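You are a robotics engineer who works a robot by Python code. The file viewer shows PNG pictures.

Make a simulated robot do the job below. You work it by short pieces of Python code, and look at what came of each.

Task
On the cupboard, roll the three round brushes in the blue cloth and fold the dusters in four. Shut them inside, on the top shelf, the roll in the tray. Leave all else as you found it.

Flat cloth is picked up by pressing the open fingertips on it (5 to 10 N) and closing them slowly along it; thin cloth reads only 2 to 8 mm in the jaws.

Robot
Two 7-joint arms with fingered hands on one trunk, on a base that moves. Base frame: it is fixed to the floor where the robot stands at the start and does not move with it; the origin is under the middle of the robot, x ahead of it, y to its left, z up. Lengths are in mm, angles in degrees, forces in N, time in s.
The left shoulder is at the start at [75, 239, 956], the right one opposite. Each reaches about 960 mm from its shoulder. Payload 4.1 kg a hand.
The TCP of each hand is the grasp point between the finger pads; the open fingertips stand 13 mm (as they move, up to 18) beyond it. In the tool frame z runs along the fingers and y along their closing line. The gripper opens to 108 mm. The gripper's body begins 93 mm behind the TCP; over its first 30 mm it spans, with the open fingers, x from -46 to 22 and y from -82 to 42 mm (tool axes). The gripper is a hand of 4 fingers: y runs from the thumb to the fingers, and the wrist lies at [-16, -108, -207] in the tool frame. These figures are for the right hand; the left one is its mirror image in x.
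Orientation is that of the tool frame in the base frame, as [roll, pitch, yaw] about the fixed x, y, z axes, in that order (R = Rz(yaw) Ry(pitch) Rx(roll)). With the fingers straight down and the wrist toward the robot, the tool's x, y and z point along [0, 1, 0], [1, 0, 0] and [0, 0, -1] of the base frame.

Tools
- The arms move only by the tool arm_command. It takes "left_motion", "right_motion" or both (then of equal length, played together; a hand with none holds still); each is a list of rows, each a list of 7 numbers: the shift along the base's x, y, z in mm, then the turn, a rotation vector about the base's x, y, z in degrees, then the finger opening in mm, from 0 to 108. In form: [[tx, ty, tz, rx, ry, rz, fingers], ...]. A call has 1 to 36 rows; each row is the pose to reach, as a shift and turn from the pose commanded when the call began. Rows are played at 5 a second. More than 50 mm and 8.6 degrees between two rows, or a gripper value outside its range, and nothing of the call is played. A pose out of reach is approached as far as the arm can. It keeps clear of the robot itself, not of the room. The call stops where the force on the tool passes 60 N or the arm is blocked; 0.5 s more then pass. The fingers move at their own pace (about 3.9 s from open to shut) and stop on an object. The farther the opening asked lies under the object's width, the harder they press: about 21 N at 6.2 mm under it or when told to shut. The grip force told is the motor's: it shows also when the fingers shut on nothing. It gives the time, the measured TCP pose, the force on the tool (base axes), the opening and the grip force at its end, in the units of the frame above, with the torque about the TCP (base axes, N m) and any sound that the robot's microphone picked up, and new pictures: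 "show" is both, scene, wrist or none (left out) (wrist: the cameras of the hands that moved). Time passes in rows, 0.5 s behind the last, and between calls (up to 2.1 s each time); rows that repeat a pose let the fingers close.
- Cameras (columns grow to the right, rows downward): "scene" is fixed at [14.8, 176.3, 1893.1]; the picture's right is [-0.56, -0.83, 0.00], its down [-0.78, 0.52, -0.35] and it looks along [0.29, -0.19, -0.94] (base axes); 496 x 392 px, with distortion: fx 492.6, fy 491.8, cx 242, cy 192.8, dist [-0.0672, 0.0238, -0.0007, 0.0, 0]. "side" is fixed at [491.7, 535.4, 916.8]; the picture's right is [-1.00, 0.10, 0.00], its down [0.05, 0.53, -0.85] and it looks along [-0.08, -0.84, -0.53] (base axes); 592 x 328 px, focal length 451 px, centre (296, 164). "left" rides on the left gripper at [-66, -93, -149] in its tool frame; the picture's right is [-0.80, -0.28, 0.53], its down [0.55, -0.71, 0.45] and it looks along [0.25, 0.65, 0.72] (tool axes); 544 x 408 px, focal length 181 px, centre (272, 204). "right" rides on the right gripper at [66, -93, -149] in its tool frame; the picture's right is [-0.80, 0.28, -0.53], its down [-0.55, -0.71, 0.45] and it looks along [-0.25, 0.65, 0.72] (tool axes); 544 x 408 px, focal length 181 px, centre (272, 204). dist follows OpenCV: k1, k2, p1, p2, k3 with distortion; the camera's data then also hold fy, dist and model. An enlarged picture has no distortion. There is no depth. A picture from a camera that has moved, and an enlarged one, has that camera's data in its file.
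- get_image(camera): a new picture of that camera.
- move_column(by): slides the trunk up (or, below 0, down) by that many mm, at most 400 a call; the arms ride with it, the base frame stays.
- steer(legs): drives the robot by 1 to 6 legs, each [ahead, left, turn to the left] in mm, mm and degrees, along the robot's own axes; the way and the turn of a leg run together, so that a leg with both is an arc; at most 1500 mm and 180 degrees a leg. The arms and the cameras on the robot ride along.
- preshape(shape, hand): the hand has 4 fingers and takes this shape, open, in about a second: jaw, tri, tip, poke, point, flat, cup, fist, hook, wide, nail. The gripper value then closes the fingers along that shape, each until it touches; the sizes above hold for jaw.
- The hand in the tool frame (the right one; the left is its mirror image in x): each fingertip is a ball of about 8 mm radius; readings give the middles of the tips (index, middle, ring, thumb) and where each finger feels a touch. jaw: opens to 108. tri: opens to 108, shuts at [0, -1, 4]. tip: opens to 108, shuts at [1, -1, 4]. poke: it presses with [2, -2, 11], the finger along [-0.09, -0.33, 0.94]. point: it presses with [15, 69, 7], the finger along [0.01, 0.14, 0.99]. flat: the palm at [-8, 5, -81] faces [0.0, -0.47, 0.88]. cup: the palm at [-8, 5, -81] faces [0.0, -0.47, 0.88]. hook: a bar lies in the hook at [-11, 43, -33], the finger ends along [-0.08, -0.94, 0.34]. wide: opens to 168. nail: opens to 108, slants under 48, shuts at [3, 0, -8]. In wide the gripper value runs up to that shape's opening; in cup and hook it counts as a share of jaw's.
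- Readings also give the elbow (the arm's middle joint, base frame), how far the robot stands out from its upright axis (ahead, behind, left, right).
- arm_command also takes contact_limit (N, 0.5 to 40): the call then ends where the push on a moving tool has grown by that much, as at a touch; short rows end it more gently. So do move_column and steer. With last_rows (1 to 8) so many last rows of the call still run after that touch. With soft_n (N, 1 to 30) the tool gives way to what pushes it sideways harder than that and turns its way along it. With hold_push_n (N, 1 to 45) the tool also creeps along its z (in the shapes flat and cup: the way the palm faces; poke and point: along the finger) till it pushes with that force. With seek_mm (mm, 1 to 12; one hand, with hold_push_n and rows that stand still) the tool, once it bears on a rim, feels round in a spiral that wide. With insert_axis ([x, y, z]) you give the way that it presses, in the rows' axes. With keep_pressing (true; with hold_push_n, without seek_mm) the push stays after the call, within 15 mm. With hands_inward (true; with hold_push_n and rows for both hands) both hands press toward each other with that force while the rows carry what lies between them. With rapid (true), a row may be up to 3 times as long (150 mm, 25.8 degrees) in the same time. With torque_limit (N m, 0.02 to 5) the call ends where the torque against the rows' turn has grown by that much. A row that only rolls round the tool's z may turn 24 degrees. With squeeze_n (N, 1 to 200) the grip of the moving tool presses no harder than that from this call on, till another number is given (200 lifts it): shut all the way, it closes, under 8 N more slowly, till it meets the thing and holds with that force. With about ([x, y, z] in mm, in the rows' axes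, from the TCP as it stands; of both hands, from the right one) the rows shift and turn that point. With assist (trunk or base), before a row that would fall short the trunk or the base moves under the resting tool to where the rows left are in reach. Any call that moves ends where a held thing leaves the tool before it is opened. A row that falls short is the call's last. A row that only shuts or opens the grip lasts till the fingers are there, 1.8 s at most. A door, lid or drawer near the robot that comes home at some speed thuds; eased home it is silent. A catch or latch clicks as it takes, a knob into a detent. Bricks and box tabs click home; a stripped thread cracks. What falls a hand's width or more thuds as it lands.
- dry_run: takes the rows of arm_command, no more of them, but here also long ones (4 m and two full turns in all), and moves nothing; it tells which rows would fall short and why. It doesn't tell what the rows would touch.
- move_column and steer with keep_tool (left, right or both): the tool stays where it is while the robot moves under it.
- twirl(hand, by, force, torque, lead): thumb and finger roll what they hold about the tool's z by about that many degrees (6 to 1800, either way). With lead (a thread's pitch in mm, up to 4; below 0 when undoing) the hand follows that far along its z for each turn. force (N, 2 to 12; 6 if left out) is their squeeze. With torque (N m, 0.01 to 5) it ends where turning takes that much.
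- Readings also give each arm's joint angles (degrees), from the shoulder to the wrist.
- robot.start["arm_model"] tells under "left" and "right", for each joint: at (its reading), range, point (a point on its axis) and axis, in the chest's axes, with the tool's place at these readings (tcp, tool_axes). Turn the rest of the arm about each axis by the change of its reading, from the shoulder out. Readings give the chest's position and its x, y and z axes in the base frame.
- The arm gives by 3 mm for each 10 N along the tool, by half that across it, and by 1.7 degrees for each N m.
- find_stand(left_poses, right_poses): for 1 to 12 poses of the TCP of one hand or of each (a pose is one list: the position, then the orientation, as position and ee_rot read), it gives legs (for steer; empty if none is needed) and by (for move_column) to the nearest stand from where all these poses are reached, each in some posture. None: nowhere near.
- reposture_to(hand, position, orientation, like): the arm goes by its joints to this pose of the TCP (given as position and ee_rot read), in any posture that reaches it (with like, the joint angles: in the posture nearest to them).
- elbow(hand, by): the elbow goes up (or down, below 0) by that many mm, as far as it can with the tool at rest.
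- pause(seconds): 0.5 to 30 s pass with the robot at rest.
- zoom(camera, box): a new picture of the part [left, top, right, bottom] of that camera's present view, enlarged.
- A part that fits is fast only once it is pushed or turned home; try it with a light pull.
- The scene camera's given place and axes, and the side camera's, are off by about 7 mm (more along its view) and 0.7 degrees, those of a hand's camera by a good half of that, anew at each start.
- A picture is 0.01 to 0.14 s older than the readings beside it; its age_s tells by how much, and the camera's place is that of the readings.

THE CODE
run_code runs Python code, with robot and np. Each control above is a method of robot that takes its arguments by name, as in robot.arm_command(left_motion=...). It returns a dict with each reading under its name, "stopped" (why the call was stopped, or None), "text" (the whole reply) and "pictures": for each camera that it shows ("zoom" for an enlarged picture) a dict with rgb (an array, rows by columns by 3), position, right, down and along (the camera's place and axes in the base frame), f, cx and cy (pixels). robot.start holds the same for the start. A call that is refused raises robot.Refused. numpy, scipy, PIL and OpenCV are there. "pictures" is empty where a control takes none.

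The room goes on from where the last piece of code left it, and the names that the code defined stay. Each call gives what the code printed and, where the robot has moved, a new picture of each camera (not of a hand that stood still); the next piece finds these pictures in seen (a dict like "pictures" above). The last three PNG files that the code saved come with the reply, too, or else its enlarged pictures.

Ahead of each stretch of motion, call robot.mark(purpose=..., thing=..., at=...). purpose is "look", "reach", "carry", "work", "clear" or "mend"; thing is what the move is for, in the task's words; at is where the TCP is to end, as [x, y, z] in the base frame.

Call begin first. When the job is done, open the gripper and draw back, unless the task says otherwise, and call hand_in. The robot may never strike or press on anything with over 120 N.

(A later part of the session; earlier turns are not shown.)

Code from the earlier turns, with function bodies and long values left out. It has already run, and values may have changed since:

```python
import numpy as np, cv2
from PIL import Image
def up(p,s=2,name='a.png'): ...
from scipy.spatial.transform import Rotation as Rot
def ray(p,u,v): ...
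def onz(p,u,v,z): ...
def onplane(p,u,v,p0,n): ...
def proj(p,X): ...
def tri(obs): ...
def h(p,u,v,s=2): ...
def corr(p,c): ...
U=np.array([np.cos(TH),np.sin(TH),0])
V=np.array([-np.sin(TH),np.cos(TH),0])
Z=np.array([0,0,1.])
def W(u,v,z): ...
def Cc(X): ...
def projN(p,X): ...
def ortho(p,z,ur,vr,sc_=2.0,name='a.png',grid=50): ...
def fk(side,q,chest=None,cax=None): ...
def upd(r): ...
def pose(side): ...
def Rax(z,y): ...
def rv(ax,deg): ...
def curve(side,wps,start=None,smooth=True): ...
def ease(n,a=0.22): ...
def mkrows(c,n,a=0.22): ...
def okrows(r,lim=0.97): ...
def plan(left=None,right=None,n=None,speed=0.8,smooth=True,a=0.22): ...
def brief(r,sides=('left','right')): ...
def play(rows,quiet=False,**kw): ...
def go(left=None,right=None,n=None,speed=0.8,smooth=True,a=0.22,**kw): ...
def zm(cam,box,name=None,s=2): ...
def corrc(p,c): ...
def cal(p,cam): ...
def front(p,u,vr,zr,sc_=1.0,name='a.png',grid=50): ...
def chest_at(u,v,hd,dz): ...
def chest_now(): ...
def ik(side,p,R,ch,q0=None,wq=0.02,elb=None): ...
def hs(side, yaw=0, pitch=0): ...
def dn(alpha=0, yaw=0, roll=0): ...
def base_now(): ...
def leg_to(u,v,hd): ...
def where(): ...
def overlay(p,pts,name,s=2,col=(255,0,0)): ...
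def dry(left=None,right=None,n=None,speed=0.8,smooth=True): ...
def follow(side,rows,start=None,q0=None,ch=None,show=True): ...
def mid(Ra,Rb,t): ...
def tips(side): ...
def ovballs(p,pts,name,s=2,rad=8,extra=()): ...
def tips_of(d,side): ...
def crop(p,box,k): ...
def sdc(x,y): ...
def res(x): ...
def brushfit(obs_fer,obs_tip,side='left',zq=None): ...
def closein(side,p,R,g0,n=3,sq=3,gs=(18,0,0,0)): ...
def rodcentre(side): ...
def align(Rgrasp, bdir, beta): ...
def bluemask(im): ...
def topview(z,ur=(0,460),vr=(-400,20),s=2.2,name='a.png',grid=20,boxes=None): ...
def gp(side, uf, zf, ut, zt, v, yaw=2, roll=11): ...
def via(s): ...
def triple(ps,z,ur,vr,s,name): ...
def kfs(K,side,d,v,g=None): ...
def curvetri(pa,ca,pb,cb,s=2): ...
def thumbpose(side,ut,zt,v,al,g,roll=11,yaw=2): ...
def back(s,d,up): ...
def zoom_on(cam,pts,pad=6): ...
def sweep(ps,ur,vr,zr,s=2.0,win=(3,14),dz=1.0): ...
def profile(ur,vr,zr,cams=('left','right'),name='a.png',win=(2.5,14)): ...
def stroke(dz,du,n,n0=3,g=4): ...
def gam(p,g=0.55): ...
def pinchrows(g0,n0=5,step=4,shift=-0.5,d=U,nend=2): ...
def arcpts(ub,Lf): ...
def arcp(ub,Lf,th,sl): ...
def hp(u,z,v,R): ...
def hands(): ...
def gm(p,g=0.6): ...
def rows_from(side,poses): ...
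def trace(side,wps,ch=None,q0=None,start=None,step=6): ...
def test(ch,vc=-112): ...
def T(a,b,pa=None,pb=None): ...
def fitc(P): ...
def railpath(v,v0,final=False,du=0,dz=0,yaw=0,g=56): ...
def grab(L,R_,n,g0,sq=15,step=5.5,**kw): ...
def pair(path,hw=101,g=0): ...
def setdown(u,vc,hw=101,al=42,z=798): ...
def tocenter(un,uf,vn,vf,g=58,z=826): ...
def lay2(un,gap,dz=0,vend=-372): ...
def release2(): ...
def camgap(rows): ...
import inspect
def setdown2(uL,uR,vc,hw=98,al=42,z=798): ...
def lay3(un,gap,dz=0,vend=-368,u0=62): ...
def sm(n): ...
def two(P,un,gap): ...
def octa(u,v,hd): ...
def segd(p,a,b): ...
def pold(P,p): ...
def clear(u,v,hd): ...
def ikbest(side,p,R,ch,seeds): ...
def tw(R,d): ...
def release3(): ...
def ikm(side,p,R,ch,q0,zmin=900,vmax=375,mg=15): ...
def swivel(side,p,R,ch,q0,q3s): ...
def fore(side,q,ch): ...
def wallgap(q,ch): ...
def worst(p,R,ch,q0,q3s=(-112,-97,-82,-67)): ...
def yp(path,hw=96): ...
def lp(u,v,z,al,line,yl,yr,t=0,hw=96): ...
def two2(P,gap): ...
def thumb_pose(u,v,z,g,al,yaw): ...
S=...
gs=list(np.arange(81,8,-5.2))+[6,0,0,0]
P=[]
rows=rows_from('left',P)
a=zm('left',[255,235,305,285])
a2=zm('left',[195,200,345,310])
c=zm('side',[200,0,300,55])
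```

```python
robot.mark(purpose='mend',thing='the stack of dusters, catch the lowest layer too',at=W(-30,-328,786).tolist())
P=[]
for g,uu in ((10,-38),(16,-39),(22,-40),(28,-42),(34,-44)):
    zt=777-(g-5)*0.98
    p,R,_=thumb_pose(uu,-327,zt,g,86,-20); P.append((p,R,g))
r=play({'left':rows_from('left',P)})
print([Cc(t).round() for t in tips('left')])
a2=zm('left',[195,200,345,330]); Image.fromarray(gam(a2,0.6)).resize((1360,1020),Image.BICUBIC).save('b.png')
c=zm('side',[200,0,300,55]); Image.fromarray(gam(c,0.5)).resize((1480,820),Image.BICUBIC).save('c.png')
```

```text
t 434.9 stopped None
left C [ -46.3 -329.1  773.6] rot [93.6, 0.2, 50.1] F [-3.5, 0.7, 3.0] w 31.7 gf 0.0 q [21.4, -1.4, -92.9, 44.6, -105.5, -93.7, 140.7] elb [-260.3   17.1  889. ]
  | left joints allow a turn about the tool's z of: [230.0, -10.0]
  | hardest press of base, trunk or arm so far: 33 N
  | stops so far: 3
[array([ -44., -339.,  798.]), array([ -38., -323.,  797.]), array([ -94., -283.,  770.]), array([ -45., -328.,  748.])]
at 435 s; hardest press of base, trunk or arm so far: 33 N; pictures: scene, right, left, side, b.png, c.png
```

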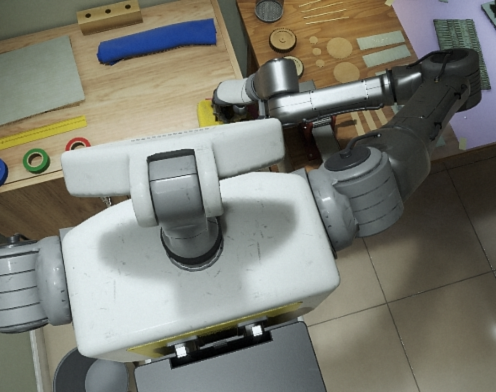

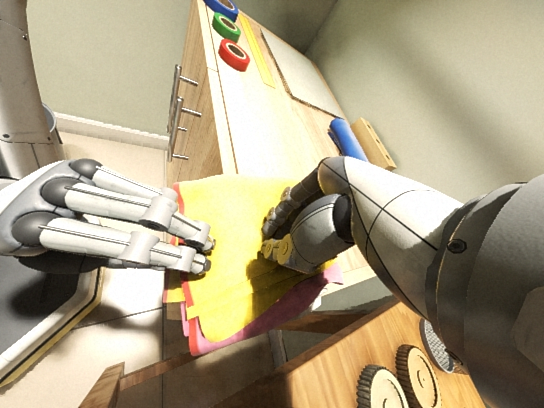

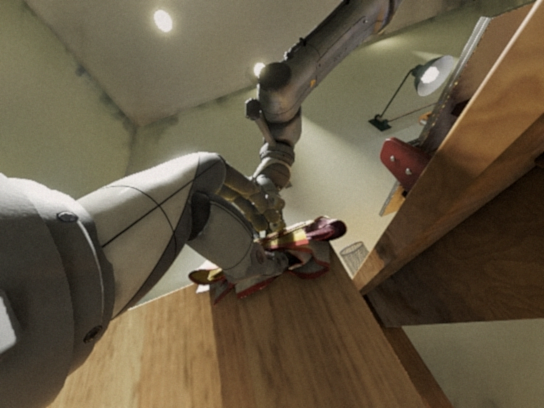

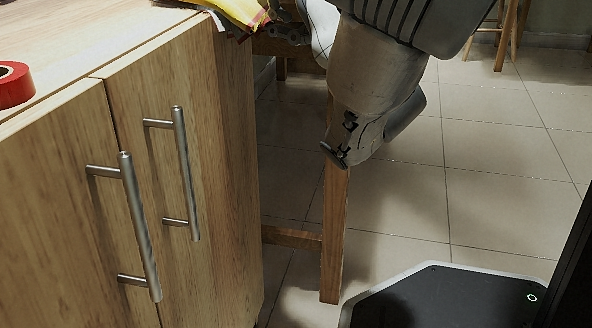

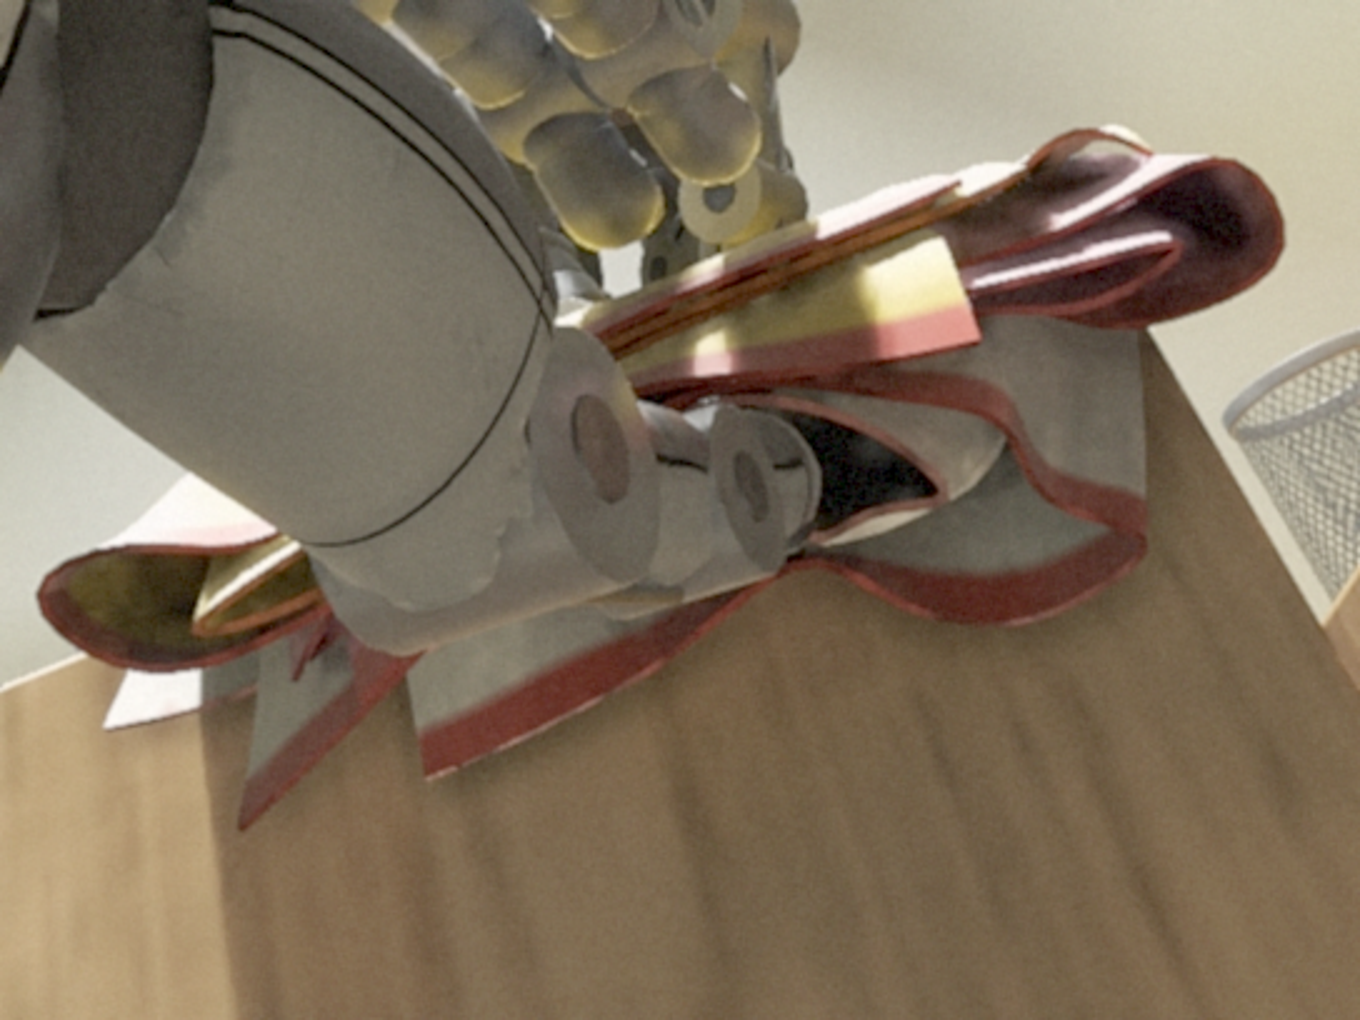

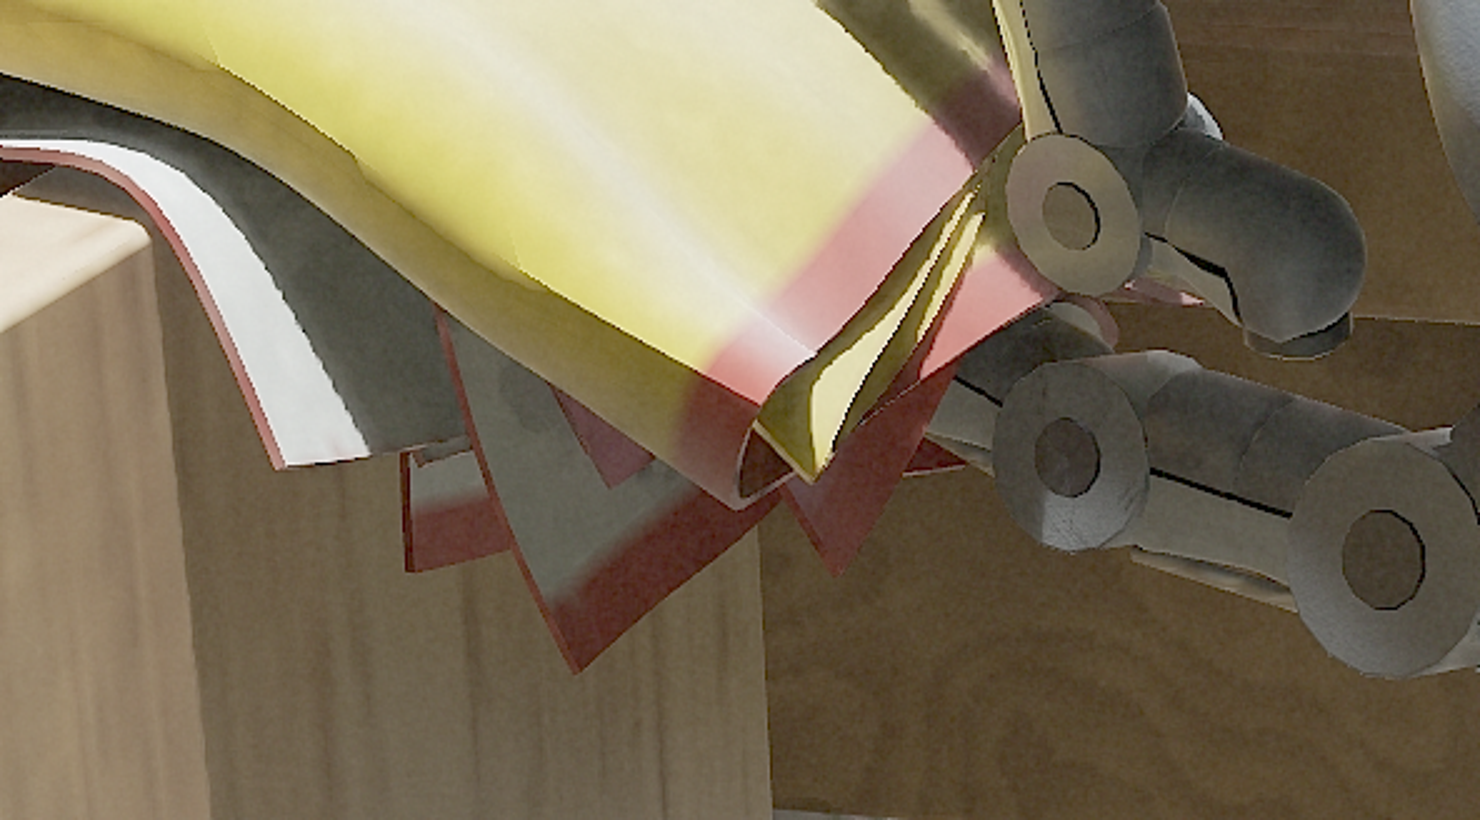

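```python
P=[]
for g,uu in ((41,-45),(48,-45),(55,-44),(62,-42),(68,-39),(73,-36)):
    zt=777-(g-5)*0.98
    p,R,_=thumb_pose(uu,-327-(g-34)*0.3,zt,g,86,-20); P.append((p,R,g))
r=play({'left':rows_from('left',P)})
print([Cc(t).round() for t in tips('left')])
a2=cal(zm('left',[195,190,345,320]),'left'); Image.fromarray(gam(a2,0.6)).resize((1360,1020),Image.BICUBIC).save('b.png')
c=cal(zm('side',[200,5,300,60]),'side'); Image.fromarray(gam(c,0.5)).resize((1480,820),Image.BICUBIC).save('c.png')
```

```text
t 437.2 stopped None
left C [ -36.7 -342.   755.8] rot [94.2, 0.3, 50.1] F [-4.7, 0.6, 1.9] w 75.2 gf 0.1 q [14.2, -6.0, -72.5, 36.9, -127.4, -86.6, 148.4] elb [-296.6   -8.8  881. ]
  | left joints allow a turn about the tool's z of: [130.0, 0.0]
  | hardest press of base, trunk or arm so far: 33 N
  | stops so far: 3
[array([ -32., -354.,  800.]), array([ -27., -335.,  800.]), array([ -84., -296.,  752.]), array([ -36., -337.,  713.])]
at 437 s; hardest press of base, trunk or arm so far: 33 N; pictures: scene, left, side, b.png, c.png
```

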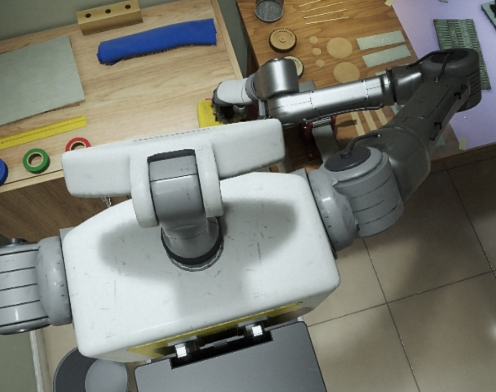

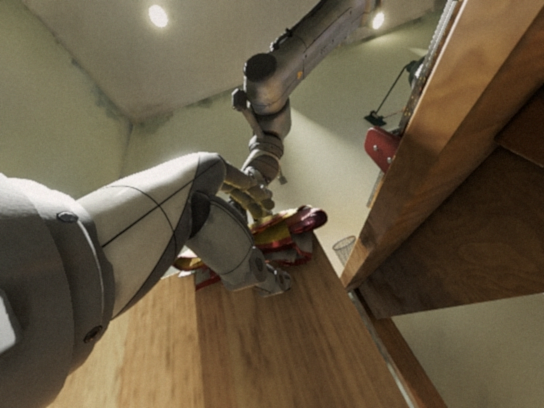

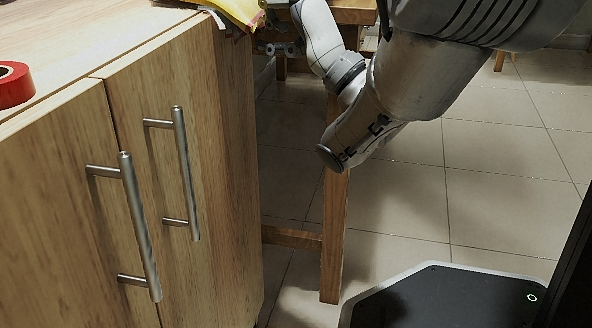

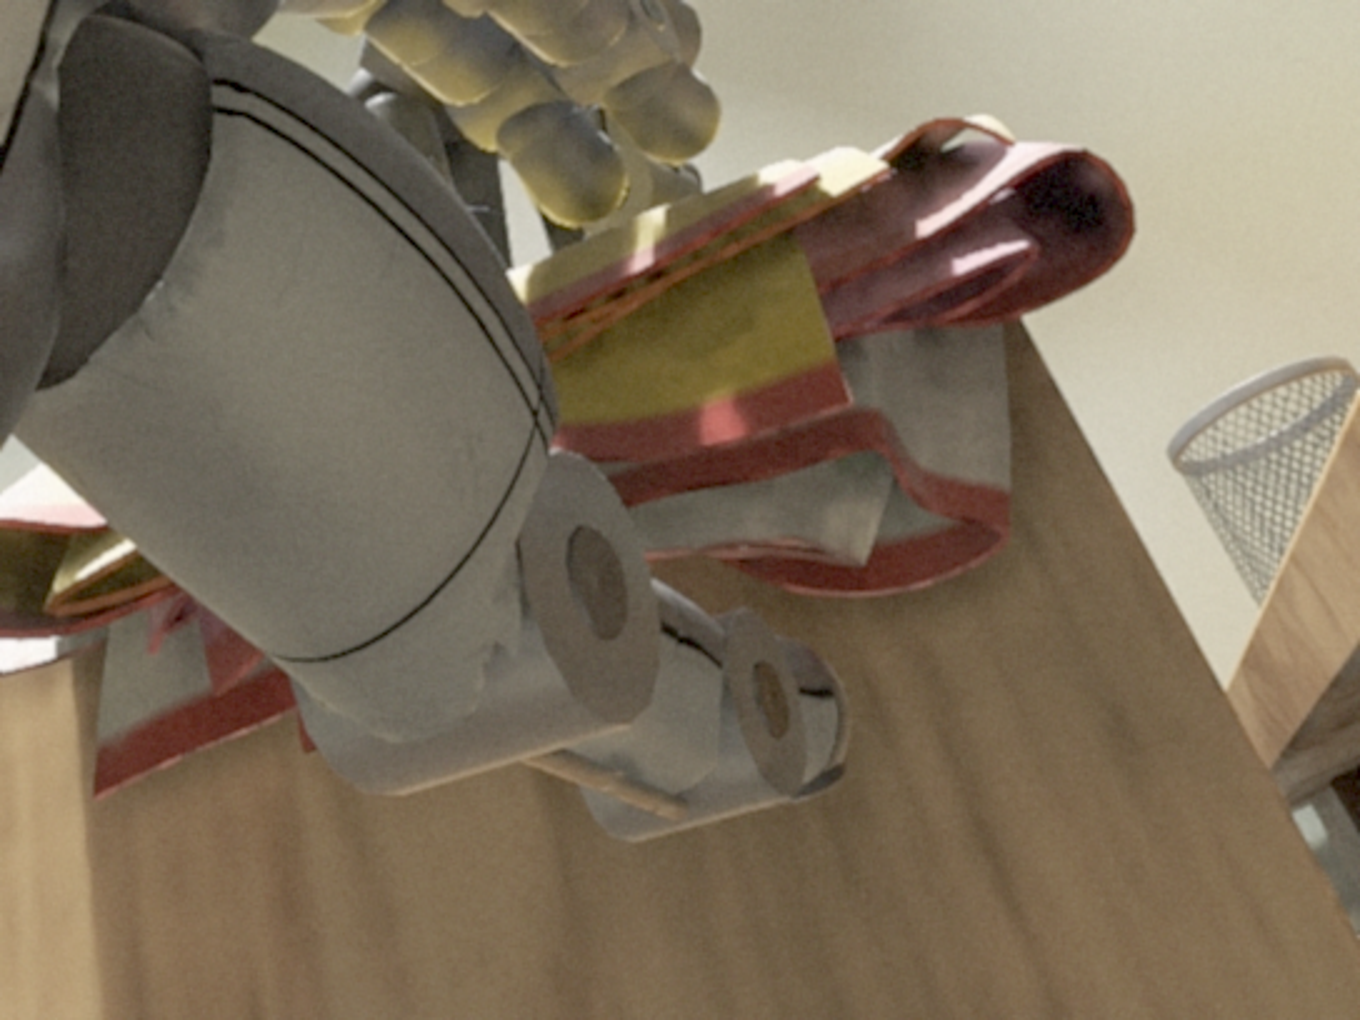

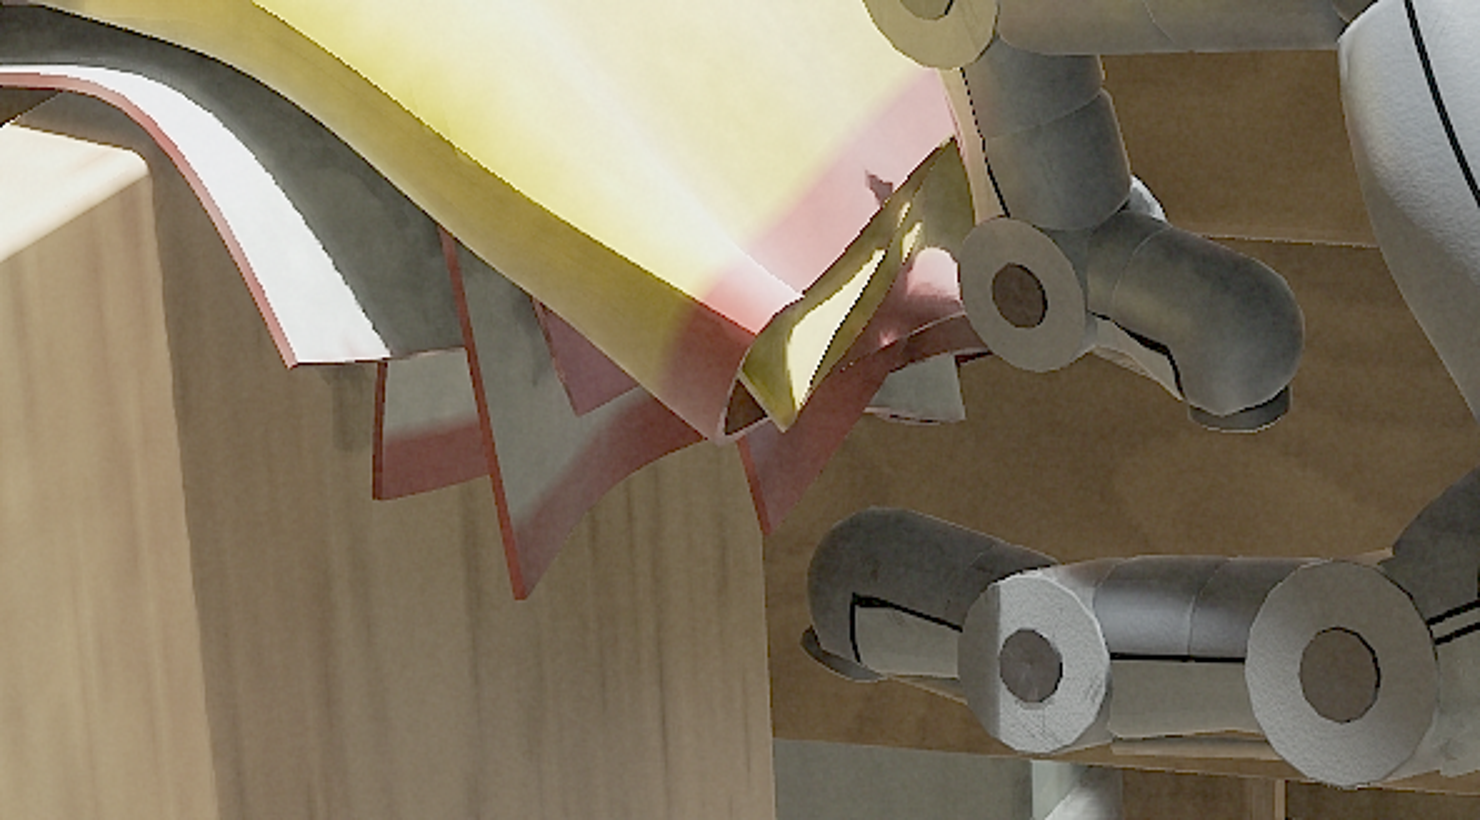

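```python
T=tips('left')[3]
Ts=onplane(*h(c,880,580,2.5),T,V); off=T-Ts; print('offset',off@U,off[2])
Tl=onplane(*h(a2,790,700,2.5),T,U); print('left cam thumb',Cc(Tl),Cc(T))
def sp(x,y,v): return Cc(onplane(*h(c,x,y,2.5),W(0,v,0),V)+off).round(1)
print('door right edge',sp(765,560,-386),sp(772,800,-386))
cc=dict(c); cc['position']=np.array(c['position'])+off
print('door top edge',[Cc(onplane(*h(cc,x,y,2.5),W(0,0,781),Z)).round(1) for x,y in ((0,258),(147,175))])
for pa,pb in (((865,567),(962,420)),((97,797),(520,600)),((305,752),(377,499))):
    X,e=tri([h(a2,*pa,2.5),h(cc,*pb,2.5)]); print(Cc(X),e)
for x,y in ((1008,530),(930,583),(850,597),(780,587),(720,562),(650,556)):
    print((x,y),[Cc(onplane(*h(a2,x,y,2.5),W(u,0,0),U)).round() for u in (-15,-35)])
```

```text
offset 0.015615775675622974 0.5920304884725738
left cam thumb [ -35.5 -340.4  711.6] [ -35.5 -337.5  712.6]
door right edge [  -5.7 -386.   698.4] [  -5.1 -386.   670.8]
door top edge [array([ -12.9, -187.2,  781. ]), array([ -13.6, -215.2,  781. ])]
[ -38.7 -354.9  723.1] [1.6, 1.6]
[ -29.5 -252.2  735. ] [0.3, 0.3]
[  -8.1 -271.4  737.3] [0.2, 0.2]
(1008, 530) [array([ -15., -374.,  726.]), array([ -35., -372.,  720.])]
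(930, 583) [array([ -15., -362.,  724.]), array([ -35., -361.,  718.])]
(850, 597) [array([ -15., -351.,  726.]), array([ -35., -351.,  720.])]
(780, 587) [array([ -15., -343.,  731.]), array([ -35., -344.,  724.])]
(720, 562) [array([ -15., -336.,  737.]), array([ -35., -338.,  730.])]
(650, 556) [array([ -15., -327.,  742.]), array([ -35., -330.,  734.])]
at 437 s; hardest press of base, trunk or arm so far: 33 N; pictures: none, as the robot has not moved
```

```python
S=[(-31,-334,712,80),(-24,-331,712,85),(-18,-329,712,87),(-15,-328,713,87),(-15,-328,719,84),(-15,-328,726,78),(-15,-328,733,72),(-15.5,-328,739,66),(-16.5,-328,744,61)]
P=[thumb_pose(u,v,z,g,86,-20) for u,v,z,g in S]
r=play({'left':rows_from('left',P)})
print([Cc(t).round() for t in tips('left')])
a2=cal(zm('left',[195,190,345,320]),'left'); Image.fromarray(gam(a2,0.6)).resize((1360,1020),Image.BICUBIC).save('b.png')
c=cal(zm('side',[200,5,300,60]),'side'); Image.fromarray(gam(c,0.5)).resize((1480,820),Image.BICUBIC).save('c.png')
```

```text
t 439.6 stopped None
left C [ -18.  -329.8  782.5] rot [94.0, -0.4, 50.2] F [-3.8, 0.1, 0.5] w 59.4 gf 0.1 q [16.3, -0.8, -74.7, 47.1, -122.9, -82.9, 143.4] elb [-282.    24.2  881. ]
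  | left joints allow a turn about the tool's z of: [130.0, -10.0]
  | hardest press of base, trunk or arm so far: 33 N
  | stops so far: 3
[array([ -15., -341.,  819.]), array([  -9., -323.,  819.]), array([ -65., -284.,  779.]), array([ -16., -326.,  745.])]
at 440 s; hardest press of base, trunk or arm so far: 33 N; pictures: scene, left, side, b.png, c.png
```

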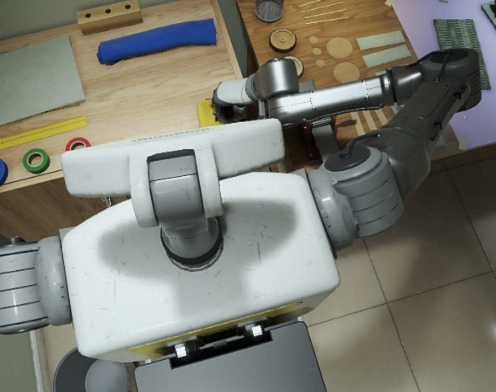

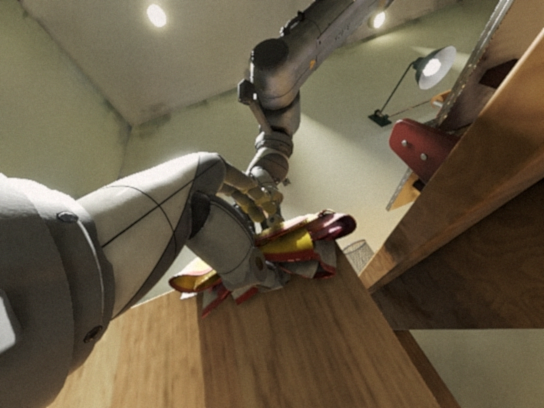

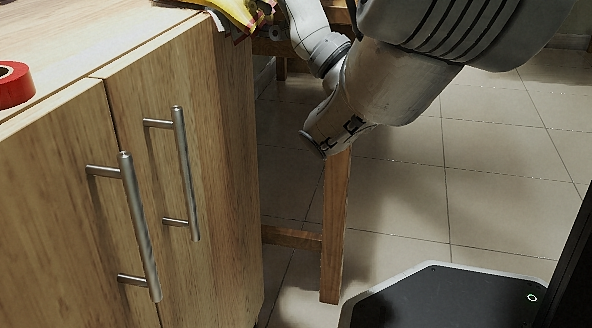

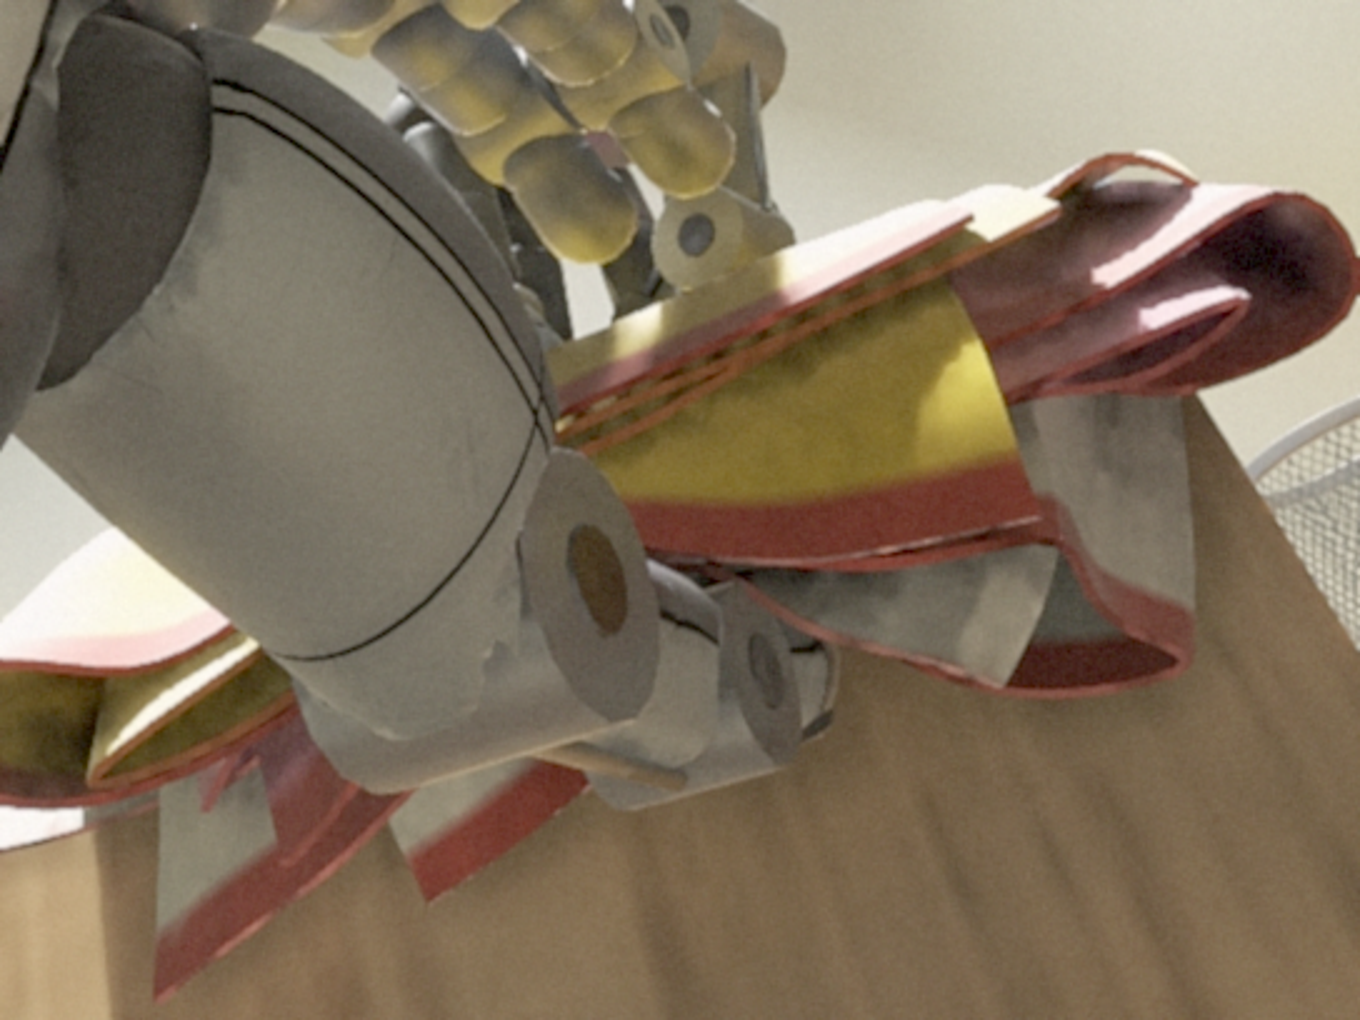

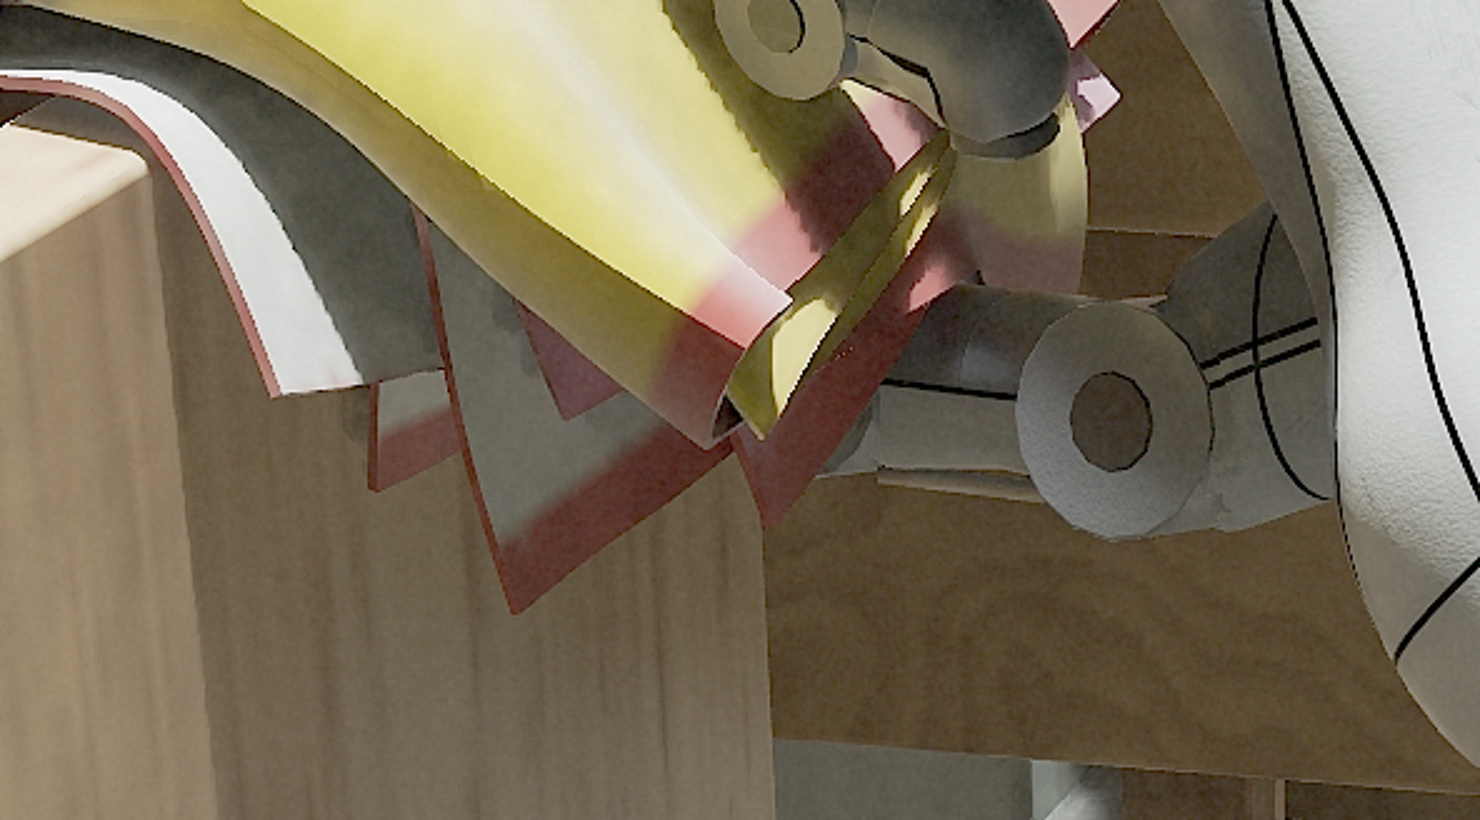

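```python
S=np.array([(-16,-326,745,59),(-23,-325,751,50),(-30,-324,760,35),(-34,-323,770,18),(-34,-323,776,8)],float)
gs=list(np.arange(54,8,-5.1))+[6,0,0]
P=[]
for g in gs:
    ge=max(g,9); u,v,z=[np.interp(-ge,-S[:,3],S[:,i]) for i in range(3)]
    p,R,_=thumb_pose(u,v,z,ge,86,-20); P.append((p,R,g))
r=play({'left':rows_from('left',P)},squeeze_n=20)
print([Cc(t).round() for t in tips('left')])
a2=cal(zm('left',[195,190,355,320]),'left'); Image.fromarray(gam(a2,0.6)).resize((1360,1020),Image.BICUBIC).save('b.png')
c=cal(zm('side',[200,0,300,55]),'side'); Image.fromarray(gam(c,0.5)).resize((1480,820),Image.BICUBIC).save('c.png')
b=zm('right',[100,150,300,370],'a.png',2)
```

```text
t 445.1 stopped None
left C [ -37.  -325.5  788.6] rot [94.0, 0.1, 49.7] F [-3.9, 0.6, 0.3] w 0.0 gf 20.2 q [14.7, 1.2, -75.9, 51.8, -123.0, -82.5, 141.4] elb [-291.5   38.8  877. ]
  | left_mean force: [-3.63, -0.08, 0.79]
  | right_mean force: [0.27, 0.21, 0.89]
  | left joints allow a turn about the tool's z of: [100.0, -20.0]
  | hardest press of base, trunk or arm so far: 33 N
  | stops so far: 3
[array([ -36., -334.,  790.]), array([ -30., -320.,  792.]), array([ -86., -279.,  785.]), array([ -33., -326.,  769.])]
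at 445 s; hardest press of base, trunk or arm so far: 33 N; pictures: scene, left, side, b.png, c.png, a.png
```

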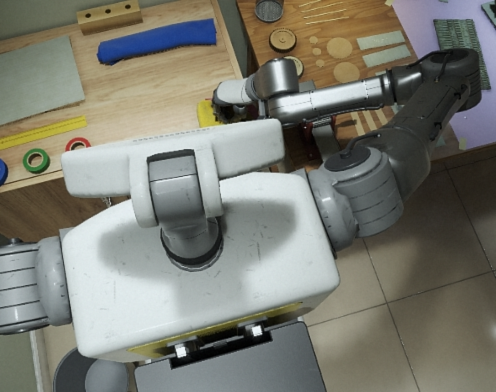

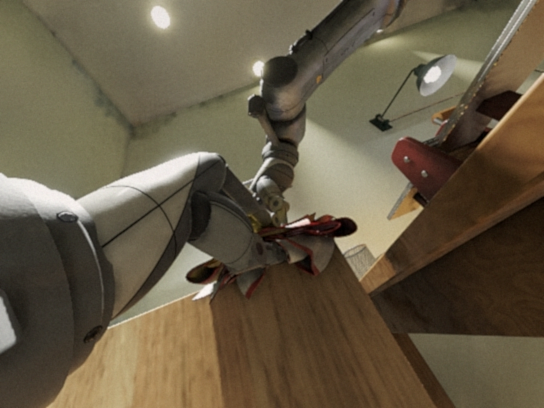

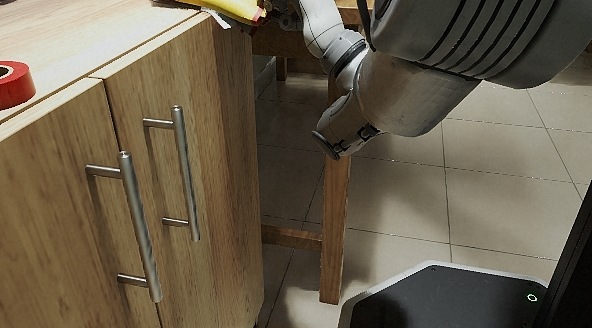

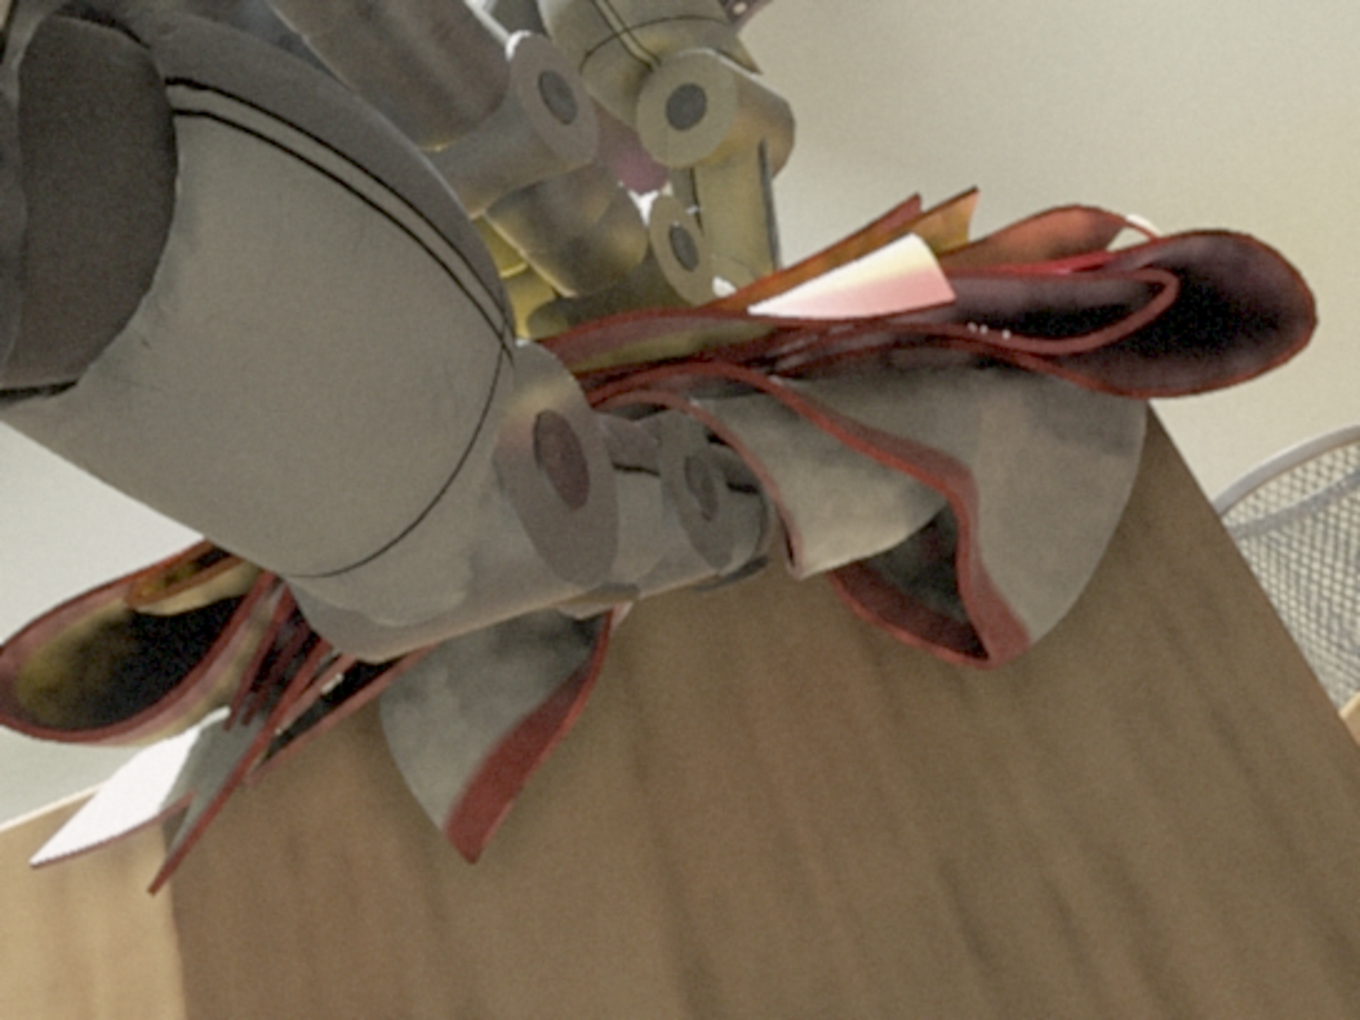

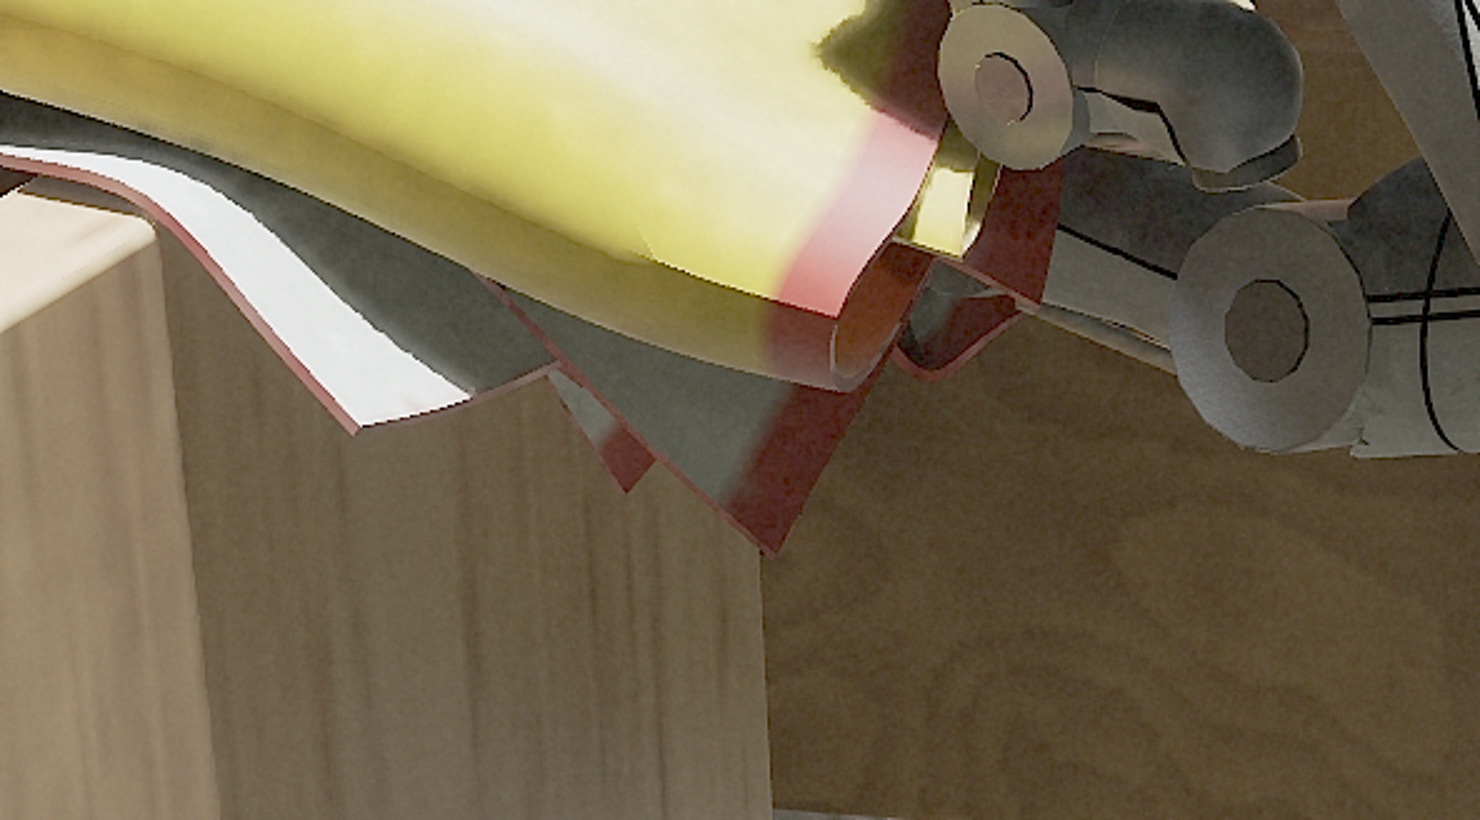

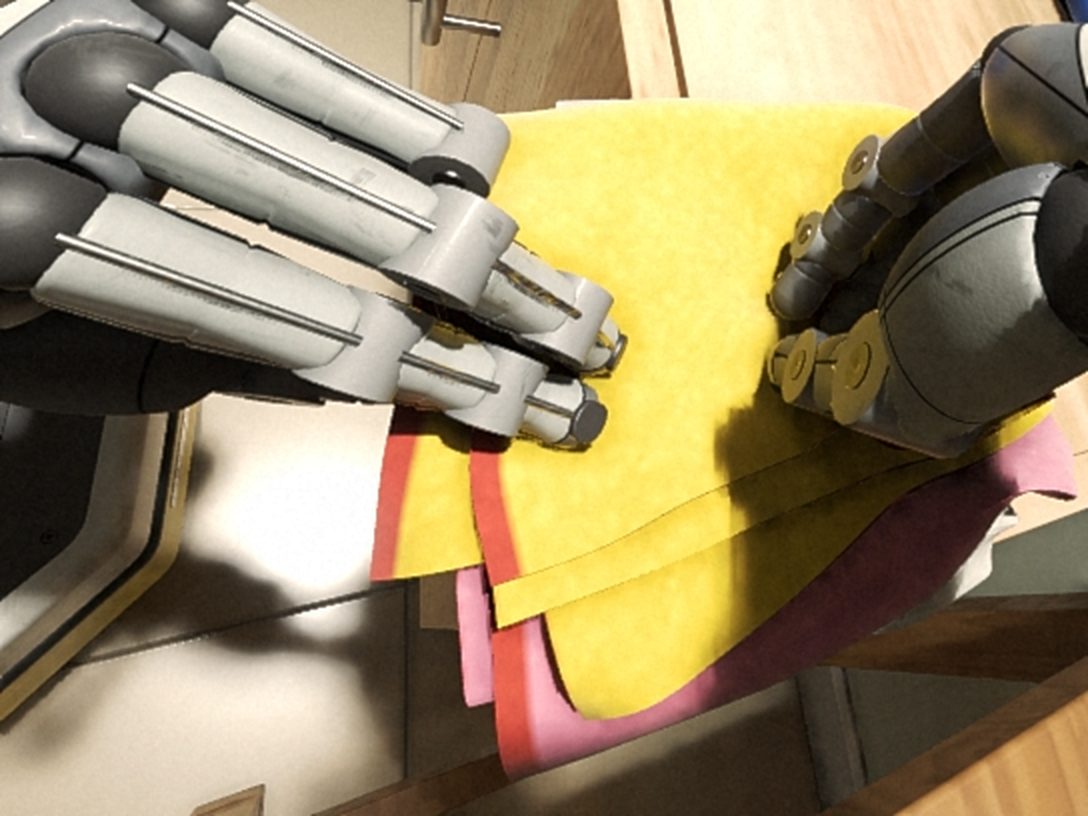

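```python
print(r['text'])
```

```text
time_s: 445.1
left_position: [476.3, -136.2, 788.6]
left_ee_rot: [94.0, 0.1, 49.7]
left_wrist_force: [-3.9, 0.6, 0.3]
left_mean force: [-3.63, -0.08, 0.79]
left_wrist_torque: [0.22, 0.02, 0.27]
left_gripper_width: 0.0
left_finger_force: 20.2
left_shape: tri
left_fingertips: [[-7.2, 1.7, 4.0], [7.7, 4.2, 4.6], [26.7, -8.3, -62.3], [1.1, -19.0, 5.2]]
left_joint angles: [14.7, 1.2, -75.9, 51.8, -123.0, -82.5, 141.4]
left_elbow: [361.0, 293.0, 877.0]
right_position: [539.7, -159.3, 801.3]
right_ee_rot: [-179.9, -0.3, 125.5]
right_wrist_force: [0.4, 0.3, 0.7]
right_mean force: [0.27, 0.21, 0.89]
right_wrist_torque: [0.23, -0.3, -0.03]
right_gripper_width: 7.9
right_finger_force: 0.5
right_shape: tri
right_fingertips: [[8.8, 9.6, 2.2], [-10.3, 10.3, 4.2], [-26.9, -7.4, -61.2], [1.2, -10.2, 2.4]]
right_joint angles: [43.1, 61.2, -82.1, 122.8, 30.7, -36.8, 35.2]
right_elbow: [219.0, -449.0, 1119.0]
left joints allow a turn about the tool's z of: [100.0, -20.0]
trunk travel left (down, up): [-753.0, 187.0]
robot x, y, heading: [126.5, 151.8, -19.8]
stands out: [560.0, 290.0, 300.0, 610.0]
chest position: [127.5, 148.9, 1245.9]
chest axes: [[0.9411, -0.3382, -0.0024], [0.3382, 0.9411, 0.0014], [0.0018, -0.0021, 1.0]]
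hardest press of base, trunk or arm so far: 33 N
stops so far: 3
at 445 s; hardest press of base, trunk or arm so far: 33 N; pictures: none, as the robot has not moved
```

```python
def hs(yaw,pitch,side='right'):
    a,p=np.radians([yaw,pitch]); z=U*np.cos(a)*np.cos(p)+V*np.sin(a)*np.cos(p)-Z*np.sin(p); y=U*np.sin(a)-V*np.cos(a)
    if side=='left': y=-y
    return Rot.from_matrix(np.c_[np.cross(y,z),y,z])
HG=np.array([3.,-385.]); BAR=np.array([-44.,-51.])
def barat(th,HG=HG,BAR=BAR):
    a=np.radians(th); d=BAR-HG; return HG+np.array([d[0]*np.cos(a)-d[1]*np.sin(a),d[0]*np.sin(a)+d[1]*np.cos(a)])
def doorpose(th,psi,pit=20,z=665,deep=6):
    b=barat(th); R=hs(psi,pit); return W(b[0],b[1],z)+R.apply([0,0,deep]),R,0
for dz in (290,150,50):
    ch=chest_at(-705,-150,0,dz); print('dz',dz)
    wp=[doorpose(th,psi,22) for th,psi in ((0,22),(20,24),(40,28),(60,34),(80,41),(98,48))]
    q0=ikm('right',wp[0][0],wp[0][1],ch,[30,10,-40,60,0,-40,20],zmin=0)[2]
    trace('right',wp,ch=ch,q0=q0,start=wp[0][:2],step=3)
print([round(pold(octa(u,-150,0),HG)-392) for u in (-680,-690,-705)],clear(-705,-150,0))
```

```text
dz 290
   r [-39. -49. 663.] [ 38. -22. -36.  22. 104.  59.  10.] err 4.3 el [-429. -205.  973.] wr [-264.  -27.  730.]
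   r [-150.  -85.  663.] [  9.  -8. -48.  69. 106.  64. -11.] err 0.1 el [-560. -314.  876.] wr [-375.  -67.  725.]
   r [-243. -157.  663.] [ -5.   7. -53.  91. 106.  62. -14.] err 0 el [-650. -412.  862.] wr [-468. -154.  725.]
   r [-305. -256.  663.] [-12.  24. -54. 104. 107.  56. -10.] err 0 el [-703. -523.  891.] wr [-530. -277.  725.]
   r [-330. -370.  663.] [-15.  41. -52. 107. 105.  47.   4.] err 0 el [-715. -621.  949.] wr [-550. -418.  725.]
   r [-317. -474.  663.] [-13.  53. -52. 102.  94.  40.  25.] err 0 el [-692. -679.  999.] wr [-530. -548.  725.]
dz 150
   r [-39. -49. 663.] [ 17. -22. -26.  52. -90. -54. 171.] err 1.3 el [-521. -227.  776.] wr [-263.  -24.  727.]
   r [-150.  -85.  663.] [ -5. -16. -37.  75. -91. -52. 164.] err 0 el [-642. -263.  743.] wr [-375.  -67.  725.]
   r [-243. -157.  663.] [-21.  -4. -42.  95. -89. -46. 161.] err 0 el [-744. -338.  740.] wr [-468. -154.  725.]
   r [-305. -256.  663.] [-29.  14. -39. 108. -84. -37. 164.] err 0 el [-811. -448.  766.] wr [-530. -277.  725.]
   r [-330. -370.  663.] [-41.   5.  -9. 112. -78.   4. 155.] err 0.2 el [-873. -393.  798.] wr [-550. -418.  726.]
   r [-317. -474.  663.] [-36.  18.   2. 106. -67.  16. 158.] err 0 el [-849. -491.  799.] wr [-530. -549.  725.]
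dz 50
   r [-39. -49. 663.] [ 27. -10. -50.  71. -57. -77. 159.] err 0 el [-460. -286.  677.] wr [-263.  -23.  725.]
   r [-150.  -85.  663.] [ 12.  -3. -58.  92. -62. -82. 153.] err 0 el [-543. -339.  636.] wr [-375.  -67.  725.]
   r [-243. -157.  663.] [  0.  11. -64. 112. -65. -82. 150.] err 0 el [-621. -432.  624.] wr [-468. -154.  725.]
   r [-305. -256.  663.] [ -9.  32. -64. 127. -65. -74. 156.] err 0 el [-684. -565.  667.] wr [-530. -277.  725.]
   r [-330. -370.  663.] [-24.  53. -47. 131. -65. -51. 171.] err 0 el [-756. -674.  775.] wr [-550. -418.  725.]
   r [-317. -474.  663.] [-40.  45.  -9. 123. -61.  -9. 171.] err 0 el [-845. -636.  791.] wr [-530. -549.  725.]
[29, 39, 53] (428, 68, 327)
at 445 s; hardest press of base, trunk or arm so far: 33 N; pictures: none, as the robot has not moved
```

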